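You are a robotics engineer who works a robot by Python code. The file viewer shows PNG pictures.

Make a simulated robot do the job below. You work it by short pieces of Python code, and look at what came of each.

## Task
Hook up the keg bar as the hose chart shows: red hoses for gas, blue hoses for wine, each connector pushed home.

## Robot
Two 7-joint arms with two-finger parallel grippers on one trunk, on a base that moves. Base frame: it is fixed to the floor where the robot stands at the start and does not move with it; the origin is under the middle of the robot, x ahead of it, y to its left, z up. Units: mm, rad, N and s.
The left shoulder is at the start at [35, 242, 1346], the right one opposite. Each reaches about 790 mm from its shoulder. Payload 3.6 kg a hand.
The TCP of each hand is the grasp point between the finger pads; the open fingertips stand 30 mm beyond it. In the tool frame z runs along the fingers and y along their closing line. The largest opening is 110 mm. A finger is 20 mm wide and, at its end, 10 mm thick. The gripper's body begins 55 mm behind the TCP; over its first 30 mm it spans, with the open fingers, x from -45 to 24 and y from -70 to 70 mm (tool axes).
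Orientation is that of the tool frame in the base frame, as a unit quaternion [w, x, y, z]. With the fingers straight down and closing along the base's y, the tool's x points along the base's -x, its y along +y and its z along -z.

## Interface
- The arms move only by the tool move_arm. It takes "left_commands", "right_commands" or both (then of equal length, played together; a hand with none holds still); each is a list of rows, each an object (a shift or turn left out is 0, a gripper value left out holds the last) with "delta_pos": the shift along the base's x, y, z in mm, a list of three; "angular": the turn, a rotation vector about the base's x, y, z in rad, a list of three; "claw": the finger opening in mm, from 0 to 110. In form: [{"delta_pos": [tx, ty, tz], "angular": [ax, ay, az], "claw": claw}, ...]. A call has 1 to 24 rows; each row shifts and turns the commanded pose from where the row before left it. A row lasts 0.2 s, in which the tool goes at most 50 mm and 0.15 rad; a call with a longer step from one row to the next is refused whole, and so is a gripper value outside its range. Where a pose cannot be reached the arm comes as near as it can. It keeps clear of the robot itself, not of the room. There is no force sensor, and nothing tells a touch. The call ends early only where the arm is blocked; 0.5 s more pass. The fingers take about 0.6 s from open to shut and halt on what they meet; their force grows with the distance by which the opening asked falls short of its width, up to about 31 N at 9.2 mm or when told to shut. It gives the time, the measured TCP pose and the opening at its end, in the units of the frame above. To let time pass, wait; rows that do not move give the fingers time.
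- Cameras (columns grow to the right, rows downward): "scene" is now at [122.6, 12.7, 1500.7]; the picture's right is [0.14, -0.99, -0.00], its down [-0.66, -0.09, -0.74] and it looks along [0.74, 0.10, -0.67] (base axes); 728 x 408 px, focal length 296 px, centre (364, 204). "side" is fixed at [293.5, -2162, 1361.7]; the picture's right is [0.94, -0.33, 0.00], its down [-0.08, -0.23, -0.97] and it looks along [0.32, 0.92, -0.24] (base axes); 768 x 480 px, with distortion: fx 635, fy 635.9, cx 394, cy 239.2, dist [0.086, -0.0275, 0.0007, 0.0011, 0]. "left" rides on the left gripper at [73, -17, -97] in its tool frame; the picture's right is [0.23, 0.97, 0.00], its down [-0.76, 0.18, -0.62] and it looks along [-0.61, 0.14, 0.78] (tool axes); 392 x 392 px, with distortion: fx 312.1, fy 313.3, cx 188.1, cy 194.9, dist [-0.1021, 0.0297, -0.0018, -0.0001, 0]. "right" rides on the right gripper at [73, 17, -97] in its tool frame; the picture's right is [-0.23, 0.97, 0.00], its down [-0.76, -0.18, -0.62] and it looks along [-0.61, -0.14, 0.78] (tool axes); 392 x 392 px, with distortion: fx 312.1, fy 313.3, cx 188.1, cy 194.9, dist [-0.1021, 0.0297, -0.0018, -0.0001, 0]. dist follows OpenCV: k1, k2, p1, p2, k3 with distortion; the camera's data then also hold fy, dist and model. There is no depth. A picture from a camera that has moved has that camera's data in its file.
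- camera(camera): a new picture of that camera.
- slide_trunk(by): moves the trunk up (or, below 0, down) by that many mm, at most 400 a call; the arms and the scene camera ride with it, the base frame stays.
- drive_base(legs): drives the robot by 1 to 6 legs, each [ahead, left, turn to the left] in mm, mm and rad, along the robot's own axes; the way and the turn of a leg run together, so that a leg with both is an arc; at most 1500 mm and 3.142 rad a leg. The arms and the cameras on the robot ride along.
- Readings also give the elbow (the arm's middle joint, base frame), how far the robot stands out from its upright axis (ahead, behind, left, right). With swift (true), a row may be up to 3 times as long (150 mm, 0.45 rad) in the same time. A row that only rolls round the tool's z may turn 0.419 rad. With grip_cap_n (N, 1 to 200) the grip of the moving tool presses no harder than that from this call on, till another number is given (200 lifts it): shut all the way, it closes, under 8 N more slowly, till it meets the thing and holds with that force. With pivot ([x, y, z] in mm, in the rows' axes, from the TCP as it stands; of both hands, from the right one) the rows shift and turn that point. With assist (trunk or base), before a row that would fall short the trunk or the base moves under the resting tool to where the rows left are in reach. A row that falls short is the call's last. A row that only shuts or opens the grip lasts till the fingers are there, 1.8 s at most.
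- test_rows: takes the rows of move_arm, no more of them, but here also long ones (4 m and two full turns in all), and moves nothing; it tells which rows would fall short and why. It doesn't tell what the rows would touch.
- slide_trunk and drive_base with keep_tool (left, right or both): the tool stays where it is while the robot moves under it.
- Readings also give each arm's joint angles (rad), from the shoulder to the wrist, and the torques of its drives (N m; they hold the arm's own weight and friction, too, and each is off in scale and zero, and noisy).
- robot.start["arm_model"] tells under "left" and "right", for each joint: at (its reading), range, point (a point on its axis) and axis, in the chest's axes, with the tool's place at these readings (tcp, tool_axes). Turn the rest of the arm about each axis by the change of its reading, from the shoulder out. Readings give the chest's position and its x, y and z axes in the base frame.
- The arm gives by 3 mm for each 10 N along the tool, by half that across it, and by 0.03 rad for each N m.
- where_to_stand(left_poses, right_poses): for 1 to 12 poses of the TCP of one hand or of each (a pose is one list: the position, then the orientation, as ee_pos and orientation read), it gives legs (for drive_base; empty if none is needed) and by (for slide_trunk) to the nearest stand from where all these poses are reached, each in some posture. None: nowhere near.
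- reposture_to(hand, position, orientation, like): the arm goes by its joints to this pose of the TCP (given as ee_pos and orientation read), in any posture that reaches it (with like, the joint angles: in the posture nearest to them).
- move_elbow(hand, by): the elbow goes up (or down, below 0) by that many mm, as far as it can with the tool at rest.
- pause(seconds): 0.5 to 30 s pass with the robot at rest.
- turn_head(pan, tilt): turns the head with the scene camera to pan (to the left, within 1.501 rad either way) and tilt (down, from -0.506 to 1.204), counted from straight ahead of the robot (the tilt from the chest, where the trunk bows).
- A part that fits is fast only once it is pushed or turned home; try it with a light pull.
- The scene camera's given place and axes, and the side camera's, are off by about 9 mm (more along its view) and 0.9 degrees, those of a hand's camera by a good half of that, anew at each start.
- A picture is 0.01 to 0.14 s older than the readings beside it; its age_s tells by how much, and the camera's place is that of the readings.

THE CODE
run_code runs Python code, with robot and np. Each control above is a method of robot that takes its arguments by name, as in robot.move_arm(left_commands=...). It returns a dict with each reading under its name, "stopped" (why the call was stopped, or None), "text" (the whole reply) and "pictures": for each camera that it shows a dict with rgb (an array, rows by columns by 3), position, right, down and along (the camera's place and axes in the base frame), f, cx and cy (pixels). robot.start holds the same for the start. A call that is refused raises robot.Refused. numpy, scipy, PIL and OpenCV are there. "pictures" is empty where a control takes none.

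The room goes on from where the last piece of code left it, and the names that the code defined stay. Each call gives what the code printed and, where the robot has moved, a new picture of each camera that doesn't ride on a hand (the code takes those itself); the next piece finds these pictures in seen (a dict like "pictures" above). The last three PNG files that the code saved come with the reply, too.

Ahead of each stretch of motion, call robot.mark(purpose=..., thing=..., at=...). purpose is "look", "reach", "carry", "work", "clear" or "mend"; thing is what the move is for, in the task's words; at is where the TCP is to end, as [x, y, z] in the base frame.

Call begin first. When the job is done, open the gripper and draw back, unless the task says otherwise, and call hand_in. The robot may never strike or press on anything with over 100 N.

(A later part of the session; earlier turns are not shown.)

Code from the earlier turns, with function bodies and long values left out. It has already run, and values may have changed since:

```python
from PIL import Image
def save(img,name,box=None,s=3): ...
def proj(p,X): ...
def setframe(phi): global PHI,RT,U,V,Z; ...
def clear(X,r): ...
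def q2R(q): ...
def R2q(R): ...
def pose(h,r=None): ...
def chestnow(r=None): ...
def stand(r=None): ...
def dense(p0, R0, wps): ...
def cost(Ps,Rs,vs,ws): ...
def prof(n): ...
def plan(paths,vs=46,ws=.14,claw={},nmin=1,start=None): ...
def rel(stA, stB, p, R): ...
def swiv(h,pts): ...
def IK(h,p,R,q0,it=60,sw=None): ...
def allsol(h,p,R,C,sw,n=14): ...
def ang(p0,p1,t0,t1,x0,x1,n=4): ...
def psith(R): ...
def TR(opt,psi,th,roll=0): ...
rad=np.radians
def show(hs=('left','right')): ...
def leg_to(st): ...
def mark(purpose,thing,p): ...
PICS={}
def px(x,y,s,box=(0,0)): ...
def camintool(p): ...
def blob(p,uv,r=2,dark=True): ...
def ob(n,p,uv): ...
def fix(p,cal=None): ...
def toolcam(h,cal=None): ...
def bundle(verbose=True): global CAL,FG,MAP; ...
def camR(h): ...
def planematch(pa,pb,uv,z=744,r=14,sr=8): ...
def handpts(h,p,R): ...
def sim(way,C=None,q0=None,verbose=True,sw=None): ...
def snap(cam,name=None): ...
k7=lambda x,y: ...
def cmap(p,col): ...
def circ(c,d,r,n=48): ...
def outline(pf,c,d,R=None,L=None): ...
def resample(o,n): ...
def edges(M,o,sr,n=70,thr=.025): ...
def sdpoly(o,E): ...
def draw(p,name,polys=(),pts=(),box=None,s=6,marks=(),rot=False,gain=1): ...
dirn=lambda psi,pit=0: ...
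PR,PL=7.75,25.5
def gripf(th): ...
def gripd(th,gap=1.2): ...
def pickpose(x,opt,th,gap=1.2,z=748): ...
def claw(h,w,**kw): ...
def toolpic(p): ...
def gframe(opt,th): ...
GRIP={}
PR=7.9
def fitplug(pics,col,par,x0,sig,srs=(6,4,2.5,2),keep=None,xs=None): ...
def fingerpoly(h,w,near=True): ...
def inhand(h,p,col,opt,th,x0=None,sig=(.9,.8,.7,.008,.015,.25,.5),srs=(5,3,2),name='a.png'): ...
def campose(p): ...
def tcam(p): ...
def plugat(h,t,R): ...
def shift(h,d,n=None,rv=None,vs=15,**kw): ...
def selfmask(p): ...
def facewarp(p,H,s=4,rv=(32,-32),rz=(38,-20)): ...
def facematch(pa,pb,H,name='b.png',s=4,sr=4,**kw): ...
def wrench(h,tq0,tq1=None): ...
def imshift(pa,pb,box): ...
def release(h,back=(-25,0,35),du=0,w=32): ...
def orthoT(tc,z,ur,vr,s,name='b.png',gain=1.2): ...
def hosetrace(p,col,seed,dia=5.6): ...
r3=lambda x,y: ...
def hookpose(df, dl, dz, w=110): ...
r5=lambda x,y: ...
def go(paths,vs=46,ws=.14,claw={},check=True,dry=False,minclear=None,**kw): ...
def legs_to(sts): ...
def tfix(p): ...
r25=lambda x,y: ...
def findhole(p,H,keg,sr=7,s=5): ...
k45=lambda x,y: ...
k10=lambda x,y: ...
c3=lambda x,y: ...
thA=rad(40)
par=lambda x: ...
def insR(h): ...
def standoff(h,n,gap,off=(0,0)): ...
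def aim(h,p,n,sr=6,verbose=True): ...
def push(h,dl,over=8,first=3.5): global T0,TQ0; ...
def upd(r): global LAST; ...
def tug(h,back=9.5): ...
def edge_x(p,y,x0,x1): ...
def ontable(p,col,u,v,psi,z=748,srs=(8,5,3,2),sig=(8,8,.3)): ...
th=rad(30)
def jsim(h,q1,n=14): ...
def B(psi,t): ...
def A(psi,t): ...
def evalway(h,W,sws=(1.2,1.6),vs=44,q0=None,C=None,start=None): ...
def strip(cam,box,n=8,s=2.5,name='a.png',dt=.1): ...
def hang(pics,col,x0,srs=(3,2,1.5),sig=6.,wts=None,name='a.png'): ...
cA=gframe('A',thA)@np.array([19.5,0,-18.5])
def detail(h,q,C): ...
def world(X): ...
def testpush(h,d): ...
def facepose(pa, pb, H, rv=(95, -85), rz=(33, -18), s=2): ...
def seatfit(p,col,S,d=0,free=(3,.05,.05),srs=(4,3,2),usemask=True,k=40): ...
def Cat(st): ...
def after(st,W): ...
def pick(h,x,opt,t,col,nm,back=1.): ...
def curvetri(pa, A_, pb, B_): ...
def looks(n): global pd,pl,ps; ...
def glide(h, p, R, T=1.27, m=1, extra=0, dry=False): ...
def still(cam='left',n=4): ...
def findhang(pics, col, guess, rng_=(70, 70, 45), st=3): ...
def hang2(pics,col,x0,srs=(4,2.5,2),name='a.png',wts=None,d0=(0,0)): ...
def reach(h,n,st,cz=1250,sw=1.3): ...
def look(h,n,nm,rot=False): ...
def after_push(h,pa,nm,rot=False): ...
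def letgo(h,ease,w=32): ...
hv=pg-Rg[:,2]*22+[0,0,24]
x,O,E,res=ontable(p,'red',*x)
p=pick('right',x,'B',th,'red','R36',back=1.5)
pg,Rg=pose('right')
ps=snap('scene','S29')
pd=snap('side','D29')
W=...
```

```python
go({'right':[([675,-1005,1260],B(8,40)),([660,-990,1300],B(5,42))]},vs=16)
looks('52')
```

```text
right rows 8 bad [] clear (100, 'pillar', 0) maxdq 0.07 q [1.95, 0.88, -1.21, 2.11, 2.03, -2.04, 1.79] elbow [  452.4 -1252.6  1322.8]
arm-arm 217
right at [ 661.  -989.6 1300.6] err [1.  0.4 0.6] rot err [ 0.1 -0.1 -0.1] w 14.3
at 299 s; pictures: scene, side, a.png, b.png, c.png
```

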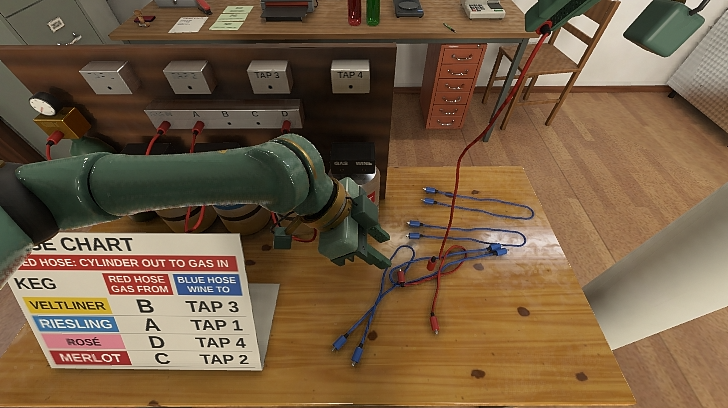

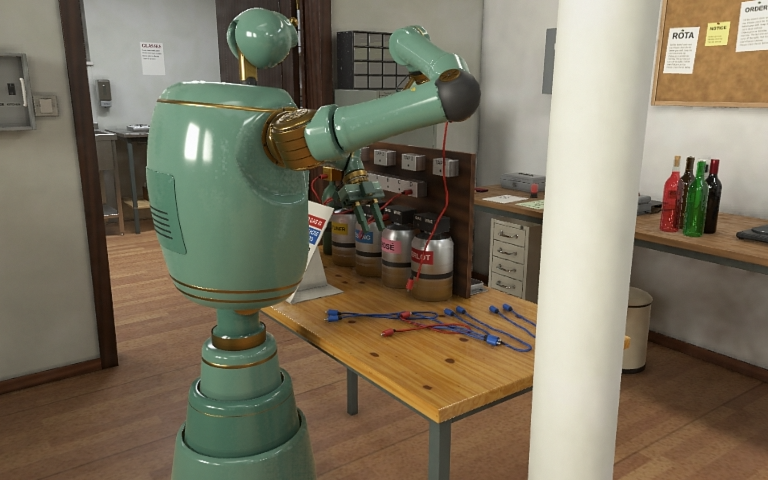

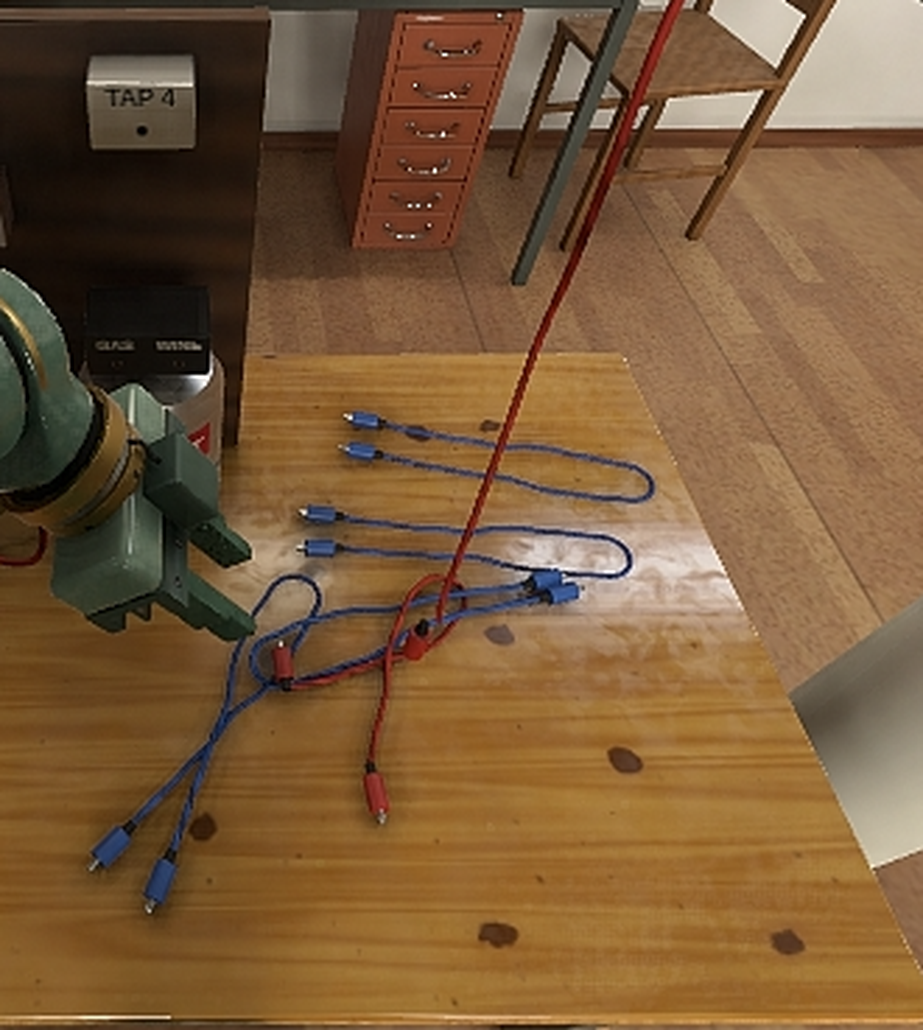

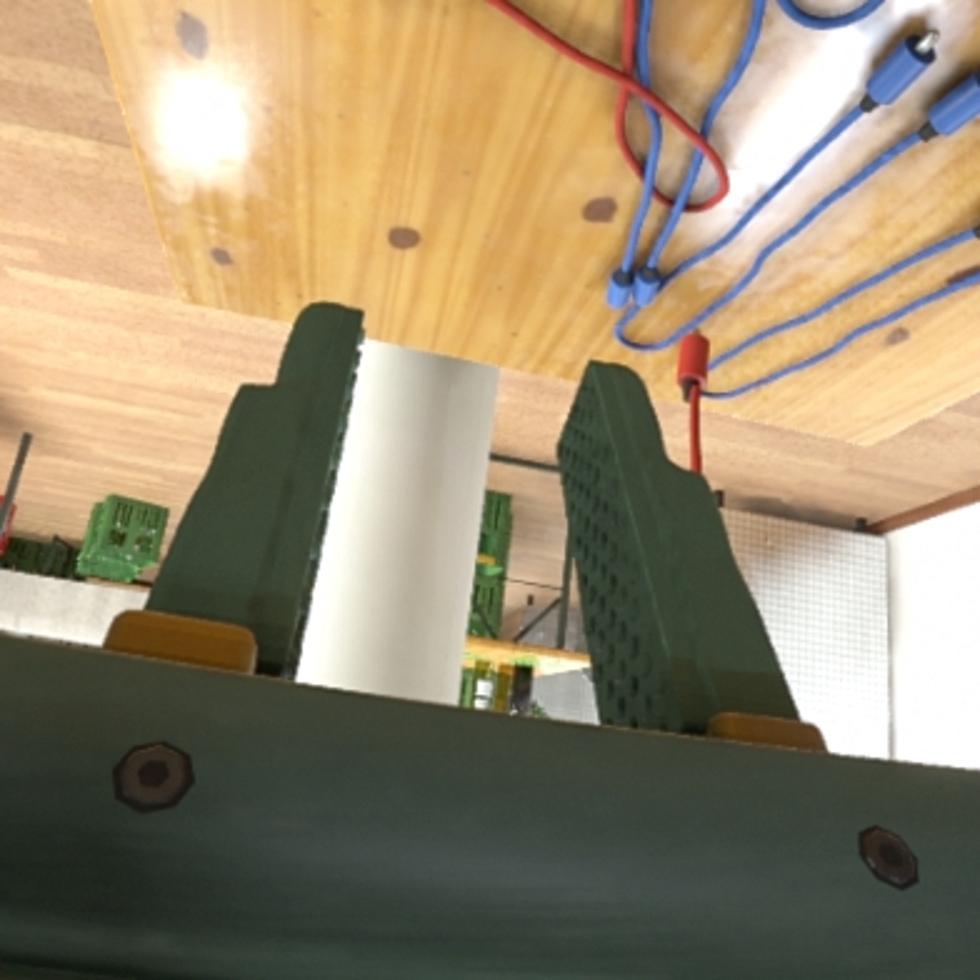

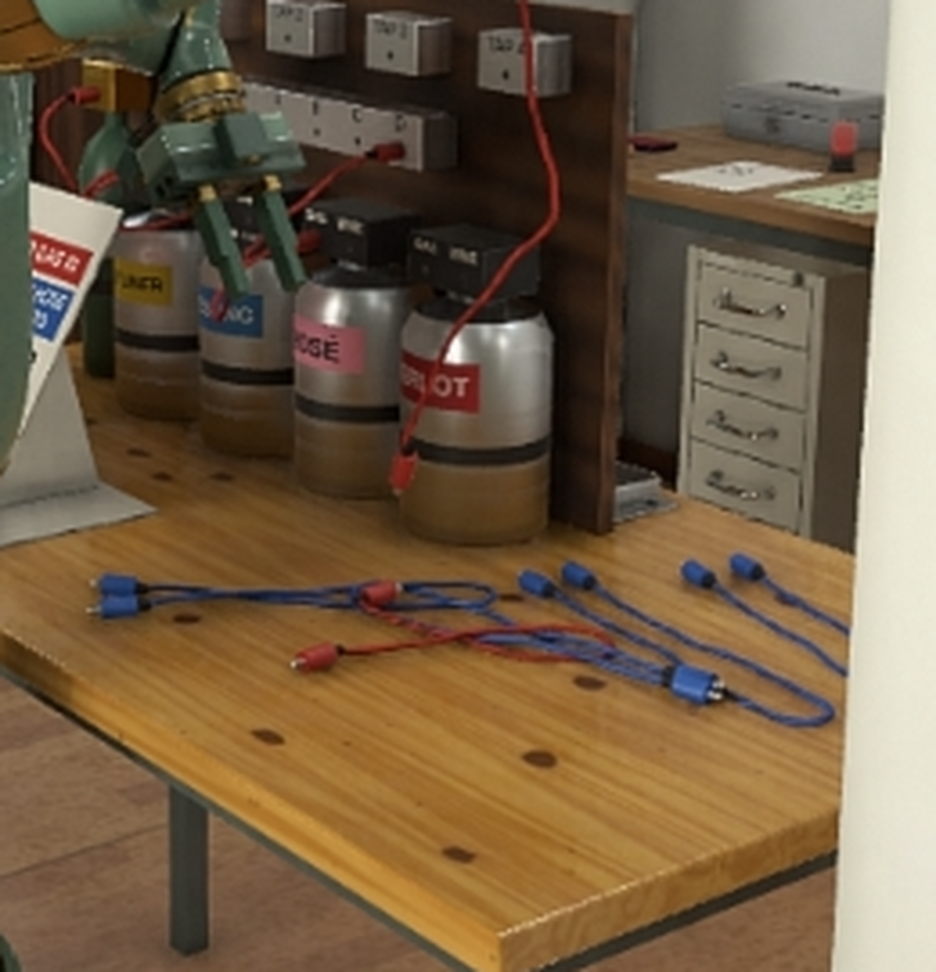

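```python
def settle(maxn=4):
    upd(robot.pause(seconds=30))
    for i in range(maxn):
        s=still();print('moving px',s)
        if s<3: break
        upd(robot.pause(seconds=10))
settle()
ps=snap('scene','S30');pd=snap('side','D30');pl=snap('left','L53')
X=findhang([pl,pd,ps],'red',pose('right')[0]+[-58,0,-442]);pc=hang([pl,pd,ps],'red',X)
```

```text
moving px 0
voxel [ 671.1 -984.8  837.5] 0.9581604258987092
hanging plug [ 671.8 -988.8  839.3] res 0.37 [54, 70, 55]
at 332 s; pictures: scene, side, a.png
```

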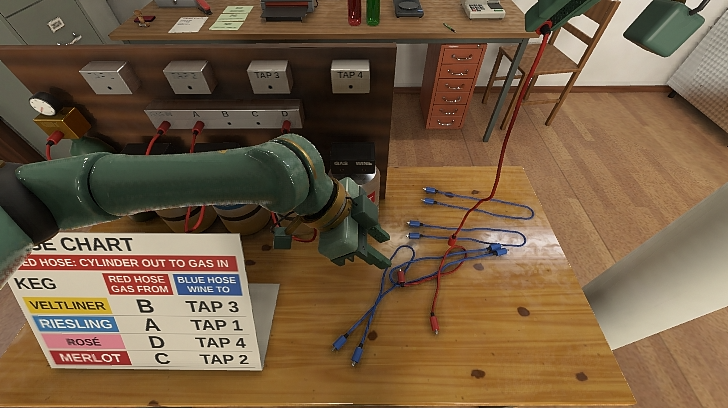

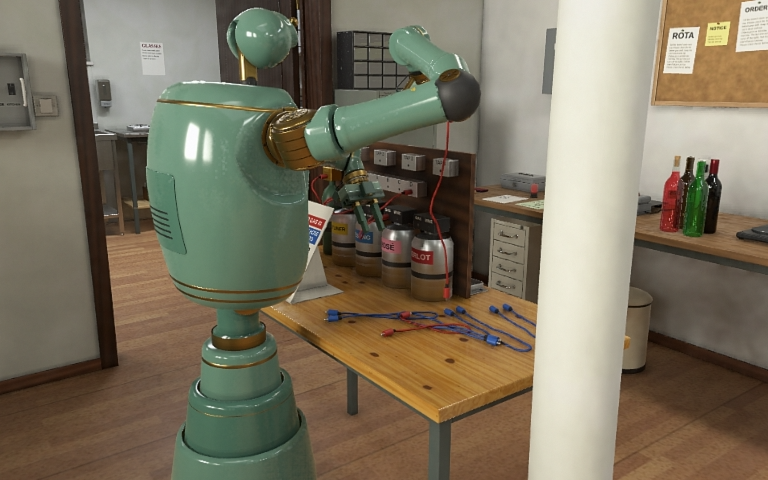

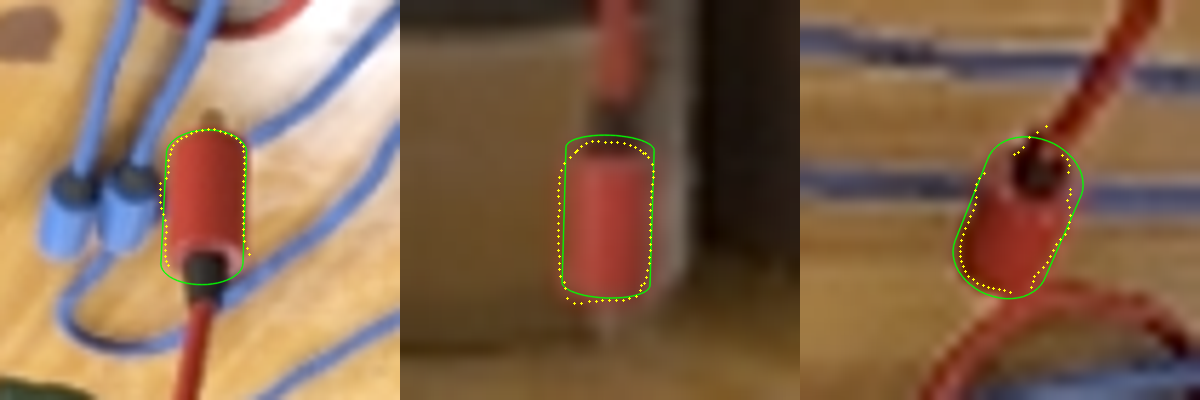

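```python
for psi in(-90,-75,-62):
    Rh=B(psi,50);tg=pc-Rh@cA;W={'left':[(tg-Rh[:,2]*45,Rh),(tg,Rh)]};cmd,way=plan(W,vs=40);print(psi)
    for s in(.8,1.4): sim(way,sw={'left':s})
    print(robot.test_rows(**cmd)['text'][:200])
```

```text
-90
left rows 8 bad [] clear (17, 'chart', 5) maxdq 0.67 q [0.91, -0.17, -1.1, 0.78, 1.66, -0.96, -0.83] elbow [ 474.7 -625.7 1053.8]
arm-arm 237
left rows 8 bad [] clear (28, 'chart', 6) maxdq 0.26 q [1.13, -0.13, -1.63, 0.78, 2.18, -0.68, -0.95] elbow [ 506.4 -615.4 1093.1]
arm-arm 237
every row is in reach
-75
left rows 8 bad [] clear (30, 'chart', 5) maxdq 0.67 q [0.83, -0.09, -1.16, 1.05, 1.22, -0.78, -0.32] elbow [ 459.6 -601.1 1029.9]
arm-arm 237
left rows 8 bad [] clear (25, 'chart', 6) maxdq 0.19 q [1.11, -0.04, -1.67, 1.05, 1.45, -0.45, -0.17] elbow [ 506.8 -589.6 1084.9]
arm-arm 237
every row is in reach
-62
left rows 8 bad [] clear (42, 'chart', 5) maxdq 0.67 q [0.78, -0.07, -1.21, 1.17, 0.79, -0.75, 0.22] elbow [ 449.2 -596.8 1019.3]
arm-arm 237
left rows 8 bad [] clear (33, 'chart', 6) maxdq 0.19 q [1.1, -0.04, -1.71, 1.17, 0.76, -0.52, 0.7] elbow [ 504.4 -587.8 1080.7]
arm-arm 237
every row is in reach
at 332 s; pictures: scene, side
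```

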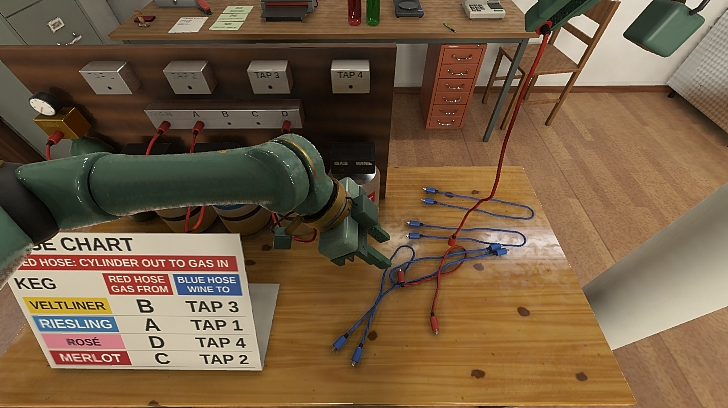

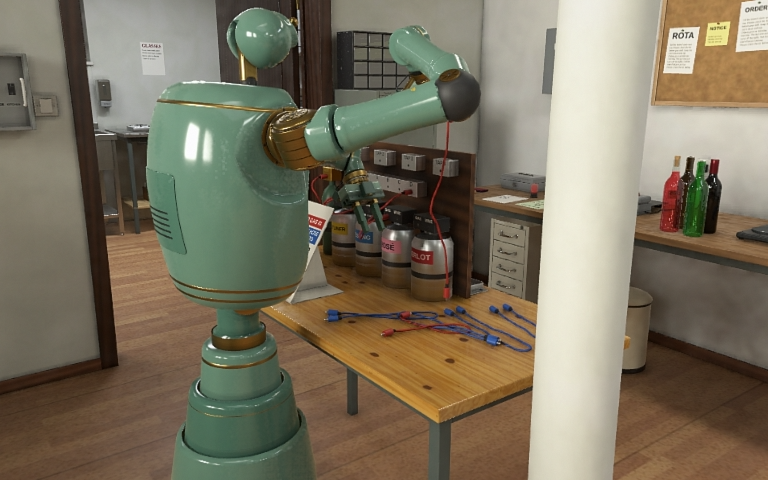

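```python
psiH=-65;Rh=B(psiH,50);tg=pc-Rh@cA
mark('reach','red hose (Merlot GAS to manifold C), second connector',tg)
go({'left':[(tg-Rh[:,2]*45,Rh)]},vs=40);show(('left',))
pl2=snap('left','L54')
def tiltview(pl2,c_,psi,ts=(0,4),name='b.png'):
    tc=tfix(pl2);m=proj(tc,c_);b=(int(m[0])-34,int(m[1])-48,int(m[0])+34,int(m[1])+48);ims=[draw(pl2,None,box=b,s=7,gain=1.2)]
    for t_ in ts:
        d_=dirn(rad(psi))*np.sin(rad(t_))-Z*np.cos(rad(t_))
        ims.append(draw(pl2,None,[proj(tc,circ(c_-d_*PL/2,d_,PR)),proj(tc,circ(c_+d_*PL/2,d_,PR)),proj(tc,circ(c_-d_*(PL/2+10),d_,3.3)),proj(tc,circ(c_-d_*PL/2,d_,4.4))],box=b,s=7,gain=1.2))
    Image.fromarray(np.hstack(ims)).save(name)
pc2=hang([pl2,pd,pl,ps],'red',pc);tiltview(pl2,pc2,psiH)
```

```text
left rows 6 bad [] clear (33, 'chart', 6) maxdq 0.17 q [1.15, 0.11, -1.71, 1.41, 0.8, -0.59, 0.7] elbow [ 515.9 -541.5 1094.1]
arm-arm 237
left at [ 647.9 -941.6  887.2] err [-1.5 -0.7 -0.5] rot err [ 0.1  0.3 -0.1] w 37.3
t 333.3 stand [189.993, -790.729, -0.001] chest [ 224.9 -788.1 1253.4]
left [ 647.9 -941.6  887.2] yaw of y 114.9 tilt -49.8 w 37.3 q [0.95, 0.11, -1.42, 1.42, 0.87, -0.76, 0.44] sw 1.11 elbow [ 482.1 -542.8 1045.5] (30, 'chart')
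hanging plug [ 671.8 -989.1  839.2] res 0.43 [51, 70, 53, 56]
at 333 s; pictures: scene, side, a.png, b.png
```

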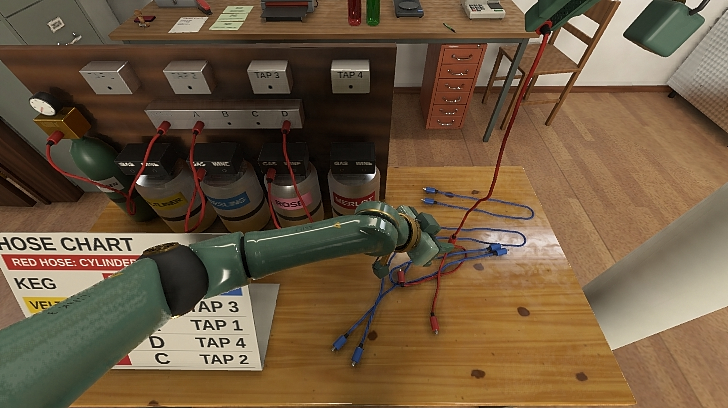

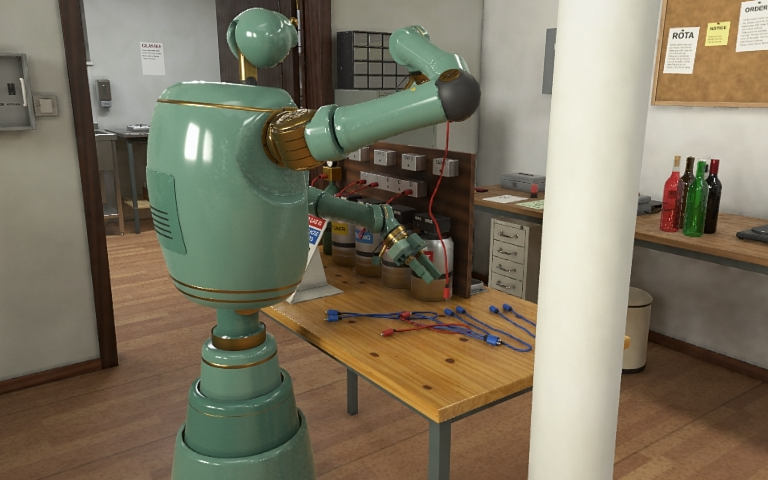

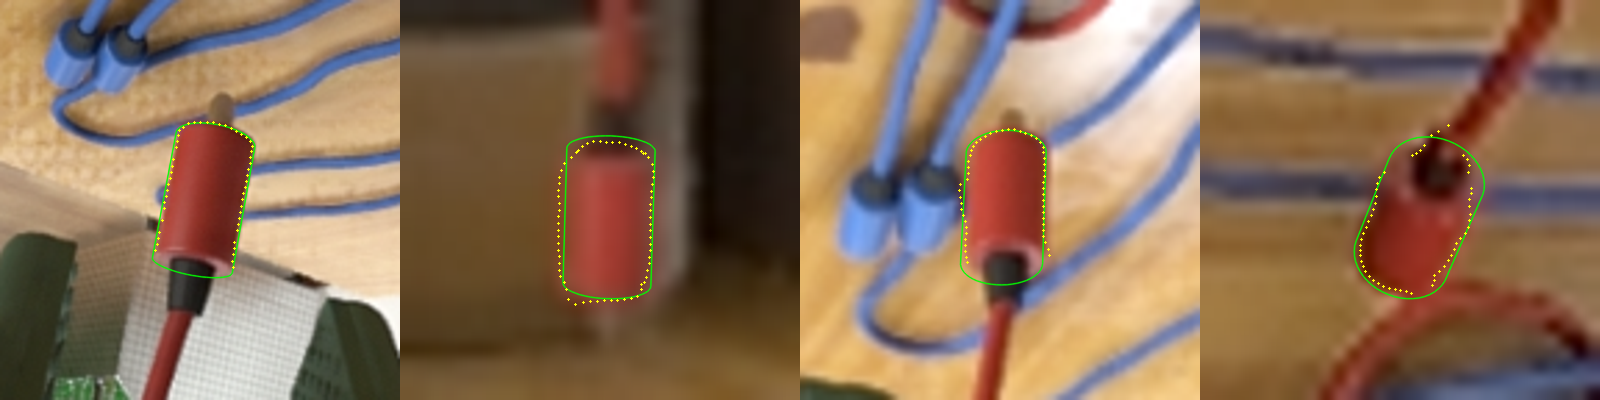

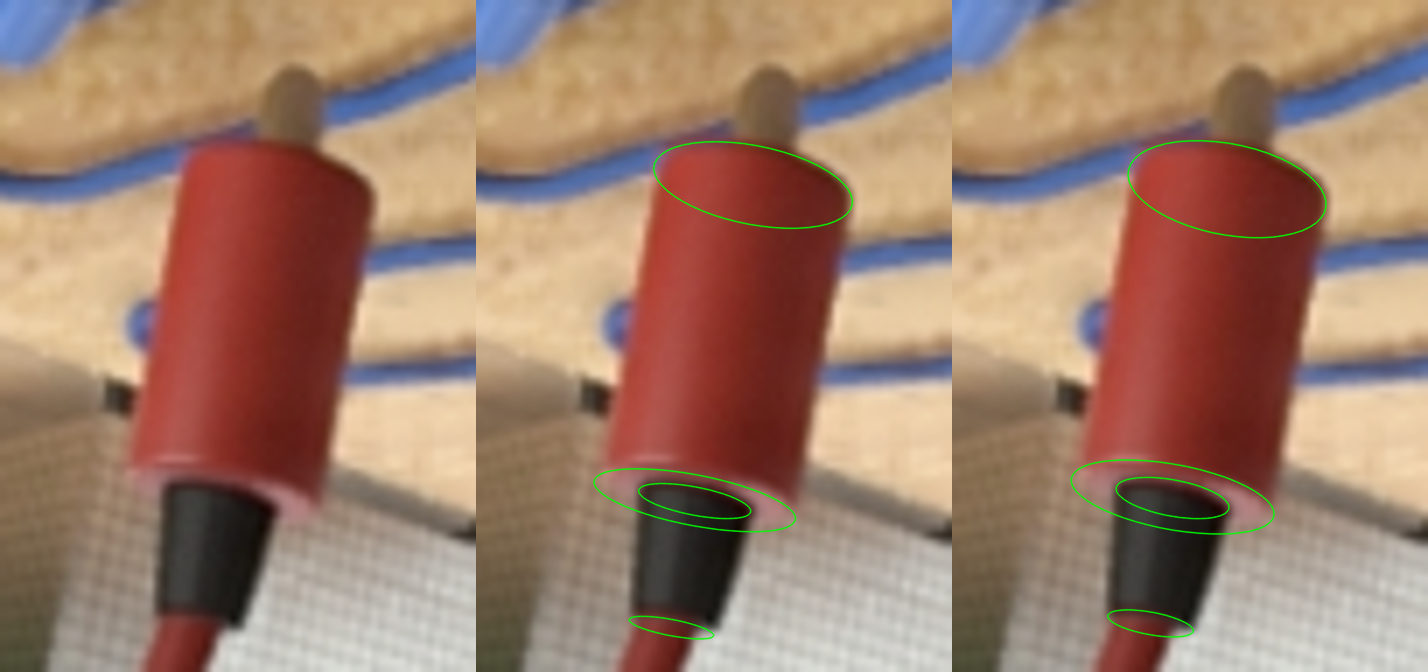

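```python
Rh2=B(psiH,51.3);tg=pc2-Rh2@cA
go({'left':[(tg,Rh2)]},vs=20);claw('left',0)
p=snap('left','L55');inhand('left',p,'red','A',thA,x0=[19.3,0,-18.8],sig=(1.5,.8,.7,.008,.01,.25,.3));show()
b=(160,95,225,205);Image.fromarray(np.hstack([draw(PICS['L47'],None,box=b,s=7,gain=1.4),draw(p,None,box=b,s=7,gain=1.4)])).save('b.png')
for v in(-790,-720,-660):
    reach('left','C',[191,v,0]);reach('right','G4',[191,v,0])
```

```text
left rows 3 bad [] clear (31, 'chart', 0) maxdq 0.09 q [0.94, -0.03, -1.46, 1.15, 0.89, -0.58, 0.29] elbow [ 479.6 -584.4 1047.4]
arm-arm 292
left at [ 665.  -971.8  859.3] err [1.2 0.1 1. ] rot err [ 0.  -0.3  0.5] w 37.3
left width 14.1
left in hand f,l,up [ 20.5   0.4 -18.7] prior [ 19.3   0.  -18.8] yaw,pitch [-0.1 -0.1] R,L [ 7.6 25.7] res 0.23 43
t 334.9 stand [189.993, -790.729, -0.001] chest [ 224.9 -788.2 1253.4]
left [ 665.4 -971.8  858.8] yaw of y 115.5 tilt -51.4 w 14.1 q [0.94, -0.03, -1.45, 1.15, 0.87, -0.58, 0.3] sw 1.10 elbow [ 477.4 -586.1 1046.1] (41, 'chart')
right [ 659.2 -989.9 1299.5] yaw of y -175.1 tilt -42.1 w 14.2 q [2.05, 0.9, -1.34, 2.11, 2.01, -1.93, 1.75] sw 1.50 elbow [  440.3 -1252.6  1336.4] (111, 'pillar')
left C [191, -790, 0] [([1.2, 0.78, -1.19, 1.86, 1.2, -1.61, -1.64], (59, 'taps')), ([1.25, 0.7, -1.22, 1.67, 1.19, -1.51, -1.76], (25, 'taps'))]
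right G4 [191, -790, 0] [([1.26, 0.06, -1.46, 1.49, 1.27, -1.85, 1.98], (78, 'keg')), ([1.28, 0.02, -1.44, 1.29, 1.23, -1.72, 1.81], (56, 'keg'))]
left C [191, -720, 0] [([1.26, 0.6, -1.27, 1.81, 1.2, -1.71, -1.47], (59, 'taps')), ([1.29, 0.54, -1.28, 1.62, 1.17, -1.6, -1.61], (25, 'taps'))]
right G4 [191, -720, 0] [([1.23, 0.28, -1.43, 1.69, 1.27, -1.85, 1.95], (78, 'keg')), ([1.25, 0.23, -1.41, 1.5, 1.24, -1.73, 1.79], (56, 'keg'))]
left C [191, -660, 0] [([1.29, 0.44, -1.32, 1.73, 1.2, -1.78, -1.37], (59, 'taps')), ([1.32, 0.38, -1.32, 1.53, 1.17, -1.65, -1.52], (25, 'taps'))]
right G4 [191, -660, 0] [None, ([1.22, 0.41, -1.37, 1.63, 1.24, -1.71, 1.72], (56, 'keg'))]
at 335 s; pictures: scene, side, a.png, b.png
```

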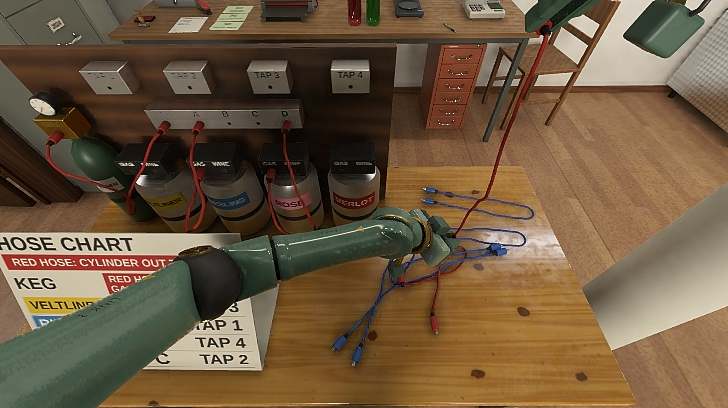

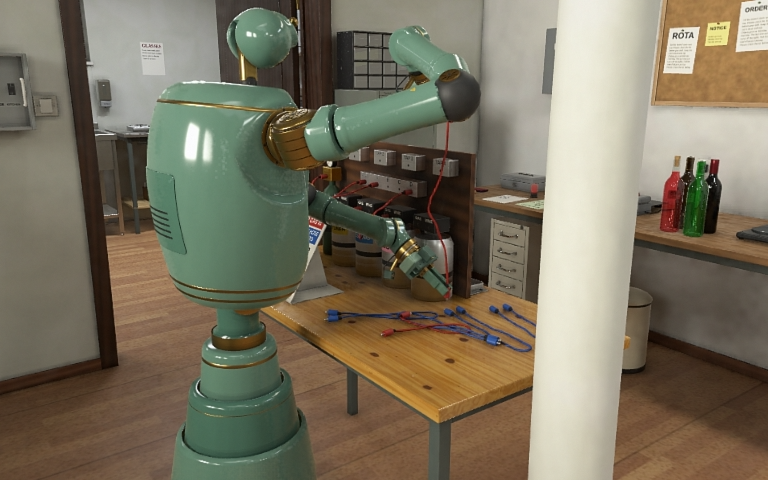

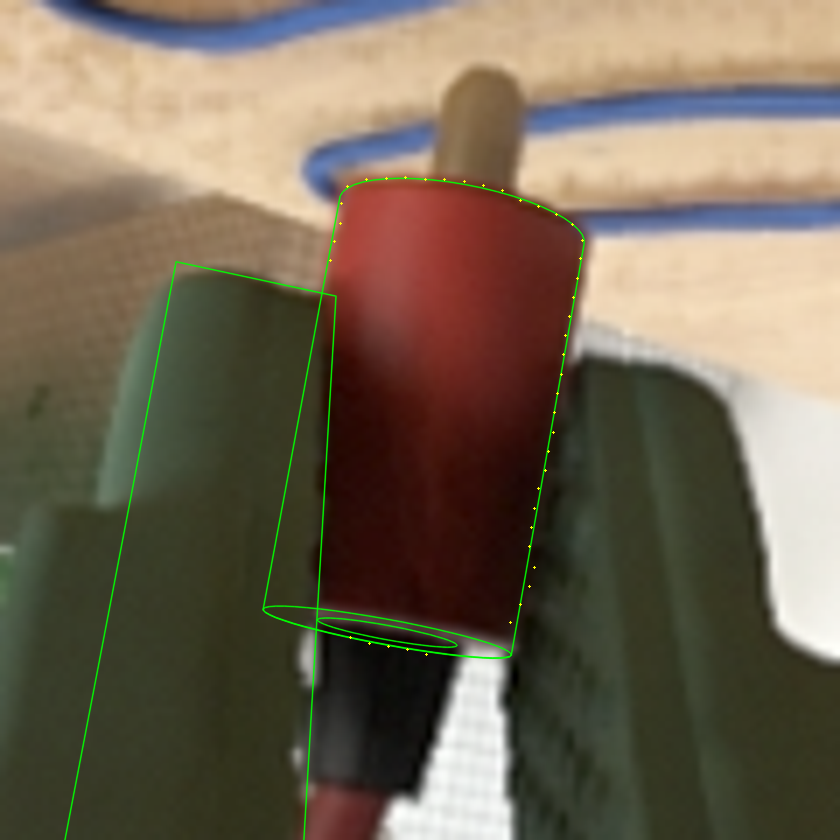

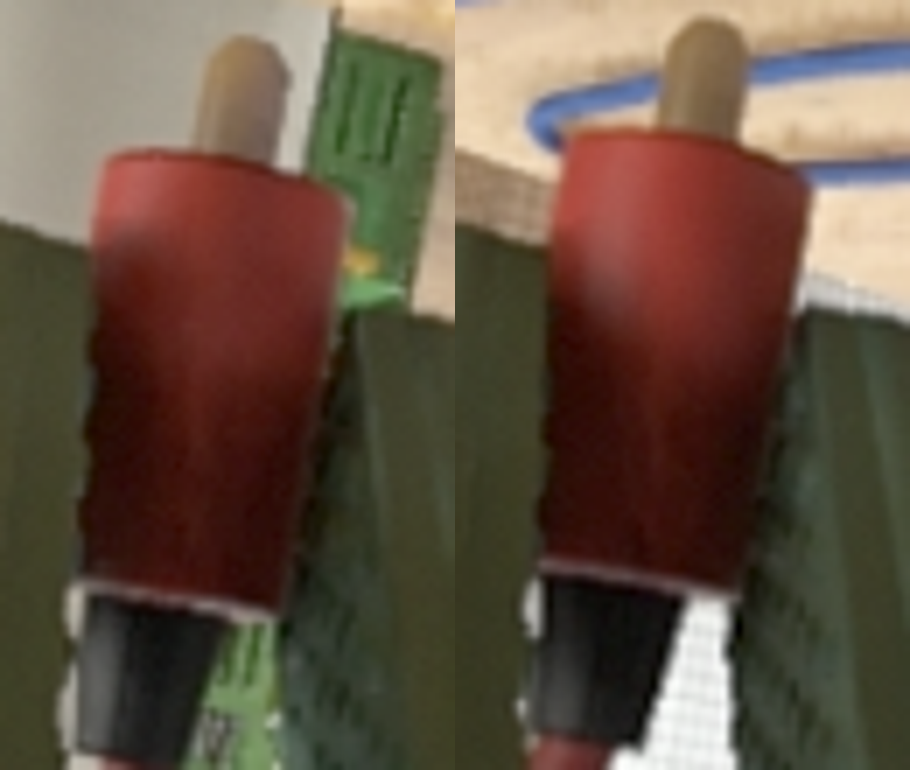

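```python
pS,RS=standoff('left','C',18)
mark('carry','red hose to manifold C',pS)
W={'left':[([655,-935,910],B(-85,44)),([645,-830,1015],B(-135,2)),([690,-680,1110],RS),(pS+[-35,-8,32],RS),(pS+[-9,0,3],RS),(pS,RS)],'right':[([680,-985,1230],insR('right')),([700,-850,1100],insR('right'))]}
cmd,way=plan(W,vs=44);print([round(np.linalg.norm(a[0]-b[0])) for a,b in zip(way['left'],way['right'])])
for s in (.9,1.4): sim(way,sw={'left':s})
print(robot.test_rows(**{k:v[:24] for k,v in cmd.items()})['text'])
```

```text
[441, 424, 396, 369, 347, 327, 308, 289, 272, 256, 240, 225, 212, 202, 195, 190, 188, 189, 193, 199, 215, 244, 274, 289, 293]
left rows 24 bad [] clear (30, 'chart', 3) maxdq 0.25 q [0.95, 0.58, -0.74, 1.79, 1.1, -1.82, -1.83] elbow [ 464.3 -392.1 1089.4]
right rows 24 bad [] clear (109, 'pillar', 2) maxdq 0.03 q [1.59, 0.42, -1.44, 1.87, 1.65, -1.97, 2.06] elbow [  539.8 -1130.1  1231.9]
arm-arm 7
left rows 24 bad [] clear (37, 'chart', 1) maxdq 0.31 q [1.36, 0.78, -1.33, 1.79, 1.2, -1.5, -1.64] elbow [ 479.2 -348.9 1185.8]
right rows 24 bad [] clear (109, 'pillar', 2) maxdq 0.03 q [1.59, 0.42, -1.44, 1.87, 1.65, -1.97, 2.06] elbow [  539.8 -1130.1  1231.9]
arm-arm 7
every row is in reach
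at 335 s; pictures: scene, side
```

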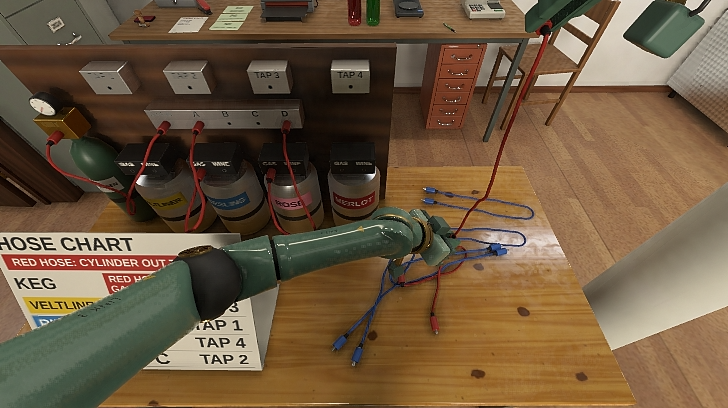

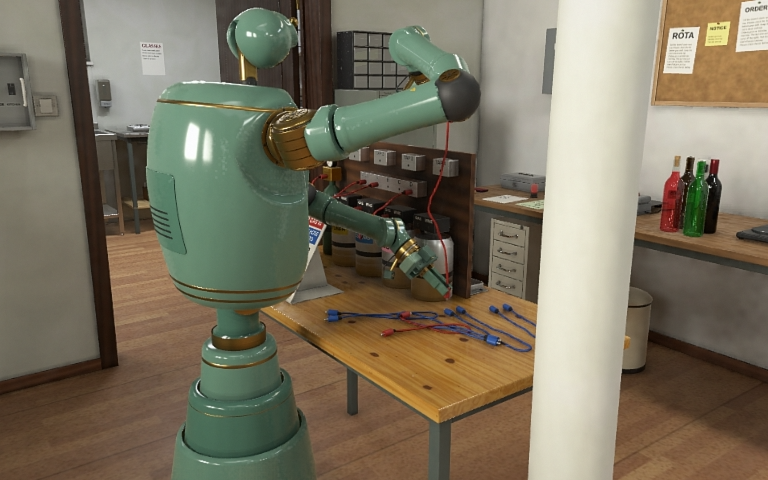

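```python
go({'left':[([655,-935,910],B(-85,44)),([645,-830,1015],B(-135,2)),([685,-715,1105],RS)],'right':[([685,-985,1210],insR('right'))]},vs=44)
go({'left':[([715,-610,1105],RS),(pS+[-30,-4,22],RS),(pS+[-9,0,3],RS),(pS,RS)],'right':[([705,-850,1100],insR('right'))]},vs=38);show()
p,H,dl=look('left','C','L56');testpush('left',dl[0]+12)
```

```text
left rows 20 bad [] clear (29, 'chart', 3) maxdq 0.23 q [1.21, 0.38, -1.09, 2.06, 1.48, -2.39, -1.0] elbow [ 519.9 -454.1 1132.6]
right rows 20 bad [] clear (107, 'pillar', 11) maxdq 0.01 q [1.85, 0.82, -1.38, 2.02, 1.97, -1.97, 1.82] elbow [  472.1 -1238.9  1299.3]
arm-arm 69
left at [ 683.9 -713.9 1103.7] err [-1.1  1.1 -1.3] rot err [0.4 0.3 0.2] w 14.1
right at [ 685.7 -985.8 1210.9] err [ 0.7 -0.8  0.9] rot err [ 0.  -0.1  0.3] w 14.0
left rows 7 bad [] clear (49, 'taps', 7) maxdq 0.11 q [1.76, 0.77, -1.87, 1.8, 1.23, -1.22, -1.51] elbow [ 489.5 -350.6 1267. ]
right rows 7 bad [] clear (109, 'pillar', 0) maxdq 0.07 q [1.63, 0.42, -1.5, 1.86, 1.64, -1.9, 2.03] elbow [  540.6 -1130.2  1244.5]
arm-arm 149
left at [ 785.6 -573.5 1055.4] err [ 1.9 -0.2  1.5] rot err [-0.1 -0.3  0.2] w 14.1
right at [ 705.8 -848.8 1099.9] err [ 0.8  1.2 -0.1] rot err [ 0.1  0.  -0.2] w 14.0
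t 342.1 stand [189.993, -790.729, -0.001] chest [ 225.1 -787.9 1253.4]
left [ 785.6 -573.5 1055.4] yaw of y 0.2 tilt 40.4 w 14.1 q [1.63, 0.79, -1.68, 1.79, 1.23, -1.32, -1.56] sw 1.65 elbow [ 487.1 -348.7 1238.7] (49, 'taps')
right [ 705.8 -848.8 1099.9] yaw of y 179.5 tilt -30.5 w 14.0 q [1.73, 0.41, -1.6, 1.85, 1.65, -1.8, 2.03] sw 1.66 elbow [  538.5 -1130.4  1269.1] (125, 'taps')
C hole [ 835.5 -573.5 1035.4] map [ 835.  -572.9 1035.3] score 0.96 plug face [ 818.8 -573.  1036.6] dir [1.0, 0.002, 0.005] delta [16.6 -0.4 -1.2]
every row is in reach
at 342 s; pictures: scene, side, a.png
```

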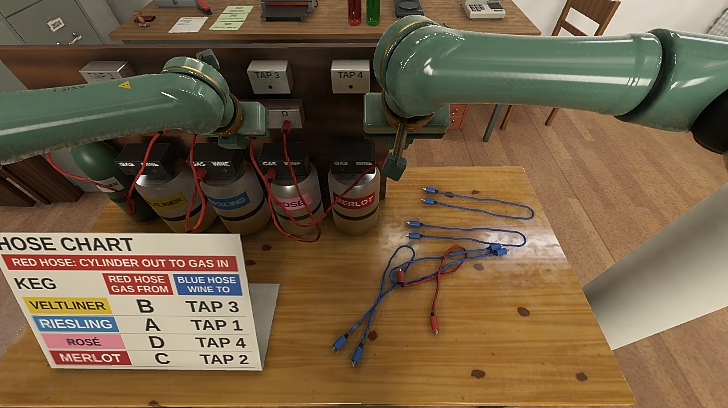

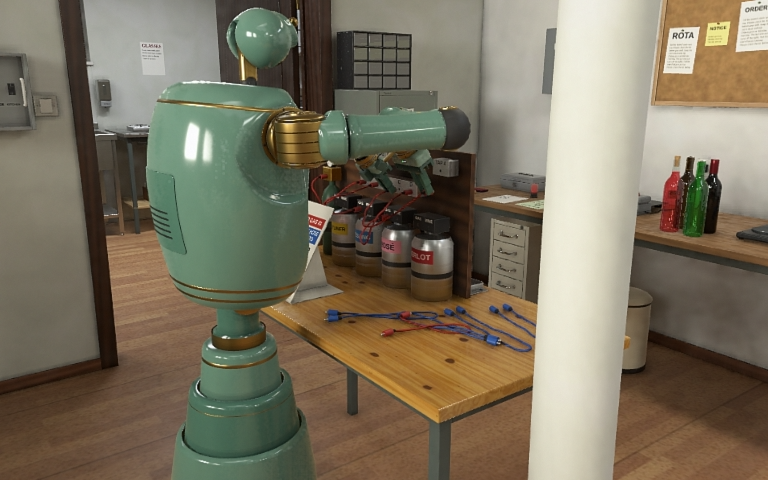

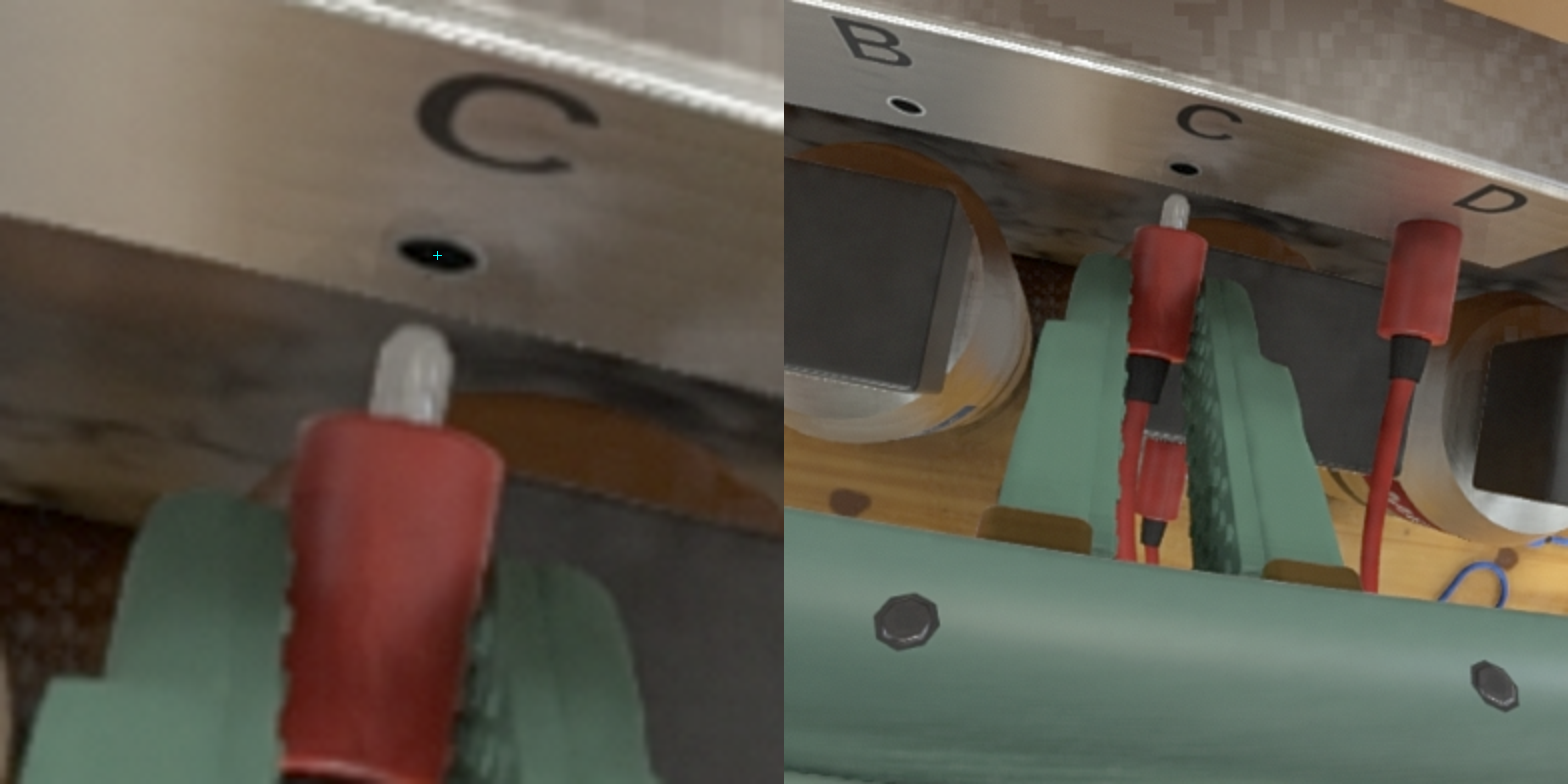

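```python
mark('work','red hose into manifold C',standoff('left','C',0)[0])
push('left',np.array([dl[0],-.4,-1.1]),over=10.5,first=4.5)
p3=after_push('left',p,'L57');d=facepose(p,p3,H,rv=(70,-70),rz=(33,-18));print(d,'face',plugat('left',*campose(p3))[0]+d[0],'hole',H)
```

```text
left asked 27.1 moved [16.3 -1.3 -0.1] force [19.1 -5.3 -2.2] w 14.1
face [ 835.1 -574.  1036. ] plug shift in grip [0.28, 0.37, 0.92]
(array([-0.2,  0.6,  0. ]), np.float64(0.8404179100620445)) face [ 834.9 -573.4 1036. ] hole [ 835.5 -573.5 1035.4]
at 344 s; pictures: scene, side, a.png
```

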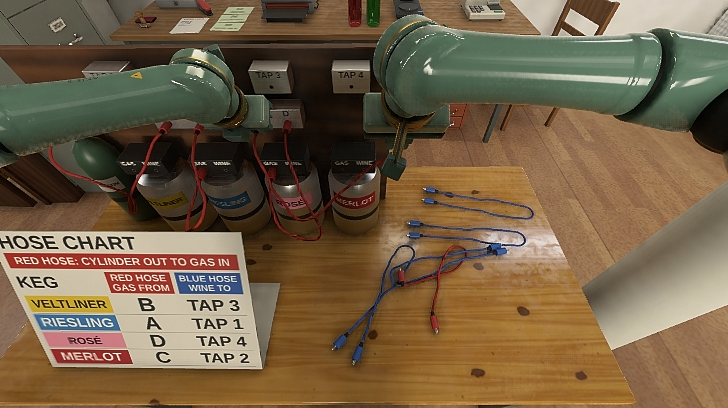

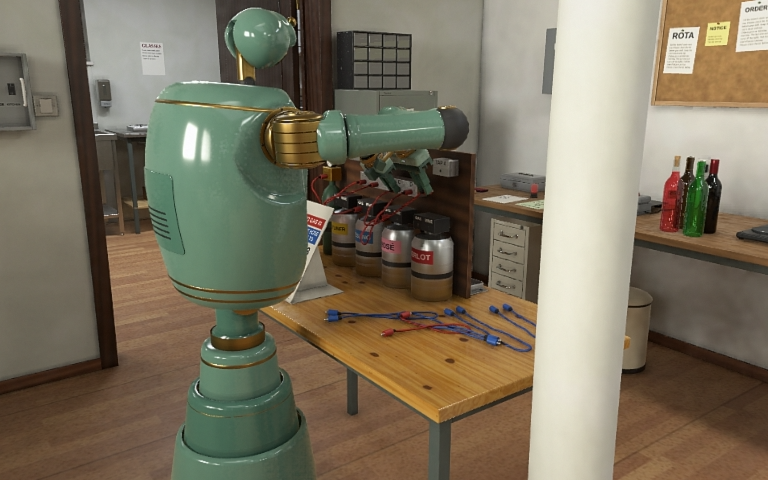

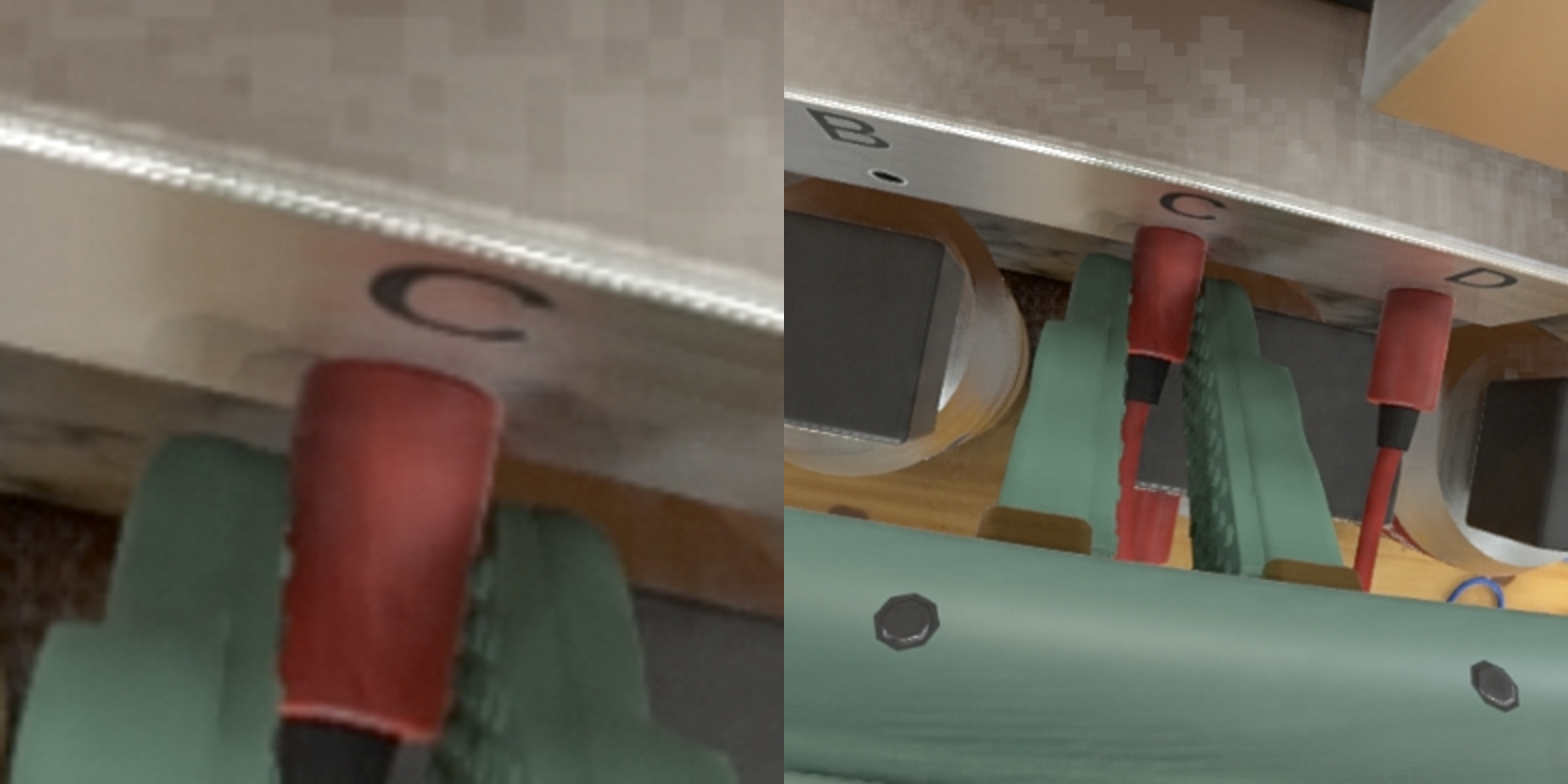

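```python
mark('clear','red hose at manifold C',[670,-480,1140])
letgo('left',10.5)
p4=snap('left','L58');d4=facepose(p,p4,H,rv=(70,-70),rz=(33,-18))[0];ims=[]
for nm,S_ in(('C',H),('D',H+[0,-60,0])):
    x_,r_,im=seatfit(p4,'red',S_,d4,(3,.5,.05),k=48);print(nm,x_,r_);ims.append(im)
Image.fromarray(np.hstack(ims)).save('b.png')
pL,RL=pose('left');pS,RS=standoff('right','G4',35,(8,0))
mark('carry','red hose to Merlot GAS',pS)
go({'left':[(pL+[-28,0,40],RL),([715,-540,1135],A(0,38)),([670,-480,1140],A(0,35))],'right':[([705,-830,1085],RS),(pS+[-12,-25,35],RS),(pS,RS)]},vs=36);show()
p=snap('right','R37');inhand('right',p,'red','B',th,x0=GRIP['right']['x'][:3],name='c.png');H,dl,m,sc=aim('right',p,'G4')
draw(p,'a.png',marks=[m],s=2.5,rot=True,gain=1.4)
```

```text
left open 31.9 [ 801.5 -576.2 1052. ]
C [-0.4 -0.3 -0. ] 0.5688800868583517
D [-0.  0. -0.] 0.5997386757943868
left rows 7 bad [] clear (32, 'taps', 0) maxdq 0.11 q [2.13, 1.22, -1.94, 2.19, 1.62, -1.42, -1.68] elbow [ 368.9 -263.7 1300. ]
right rows 7 bad [] clear (82, 'keg', 7) maxdq 0.1 q [1.52, 0.03, -1.73, 1.46, 1.38, -1.63, 2.05] elbow [  551.8 -1013.1  1200.4]
arm-arm 102
left at [ 667.6 -479.2 1143.6] err [-2.4  0.8  3.6] rot err [-0.1  0.  -0.2] w 31.9
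right at [ 709.6 -734.2  982.8] err [-1.4  1.9 -0.3] rot err [ 0.1  0.1 -0.1] w 14.0
t 346.9 stand [189.993, -790.729, -0.001] chest [ 224.2 -788.3 1250.6]
left [ 667.6 -479.2 1143.6] yaw of y -0.2 tilt 35.0 w 31.9 q [1.89, 1.25, -1.64, 2.21, 1.65, -1.54, -1.68] sw 1.54 elbow [ 372.1 -259.2 1275.2] (161, 'chart')
right [ 709.6 -734.2  982.8] yaw of y 179.6 tilt -30.5 w 14.0 q [1.5, 0.03, -1.7, 1.47, 1.38, -1.66, 2.06] sw 1.63 elbow [  553.8 -1013.   1194.9] (84, 'keg')
right in hand f,l,up [ 16.3  -0.2 -23.9] prior [ 15.6   0.  -24.9] yaw,pitch [-0.   0.3] R,L [ 7.9 25.6] res 0.25 28
G4 hole [ 774.6 -744.6  958.6] map [ 774.5 -744.2  958.4] score 0.96 plug face [ 738.1 -734.5  959.3] dir [1.0, -0.008, 0.014] delta [ 36.5 -10.   -0.7]
at 347 s; pictures: scene, side, b.png, c.png, a.png
```

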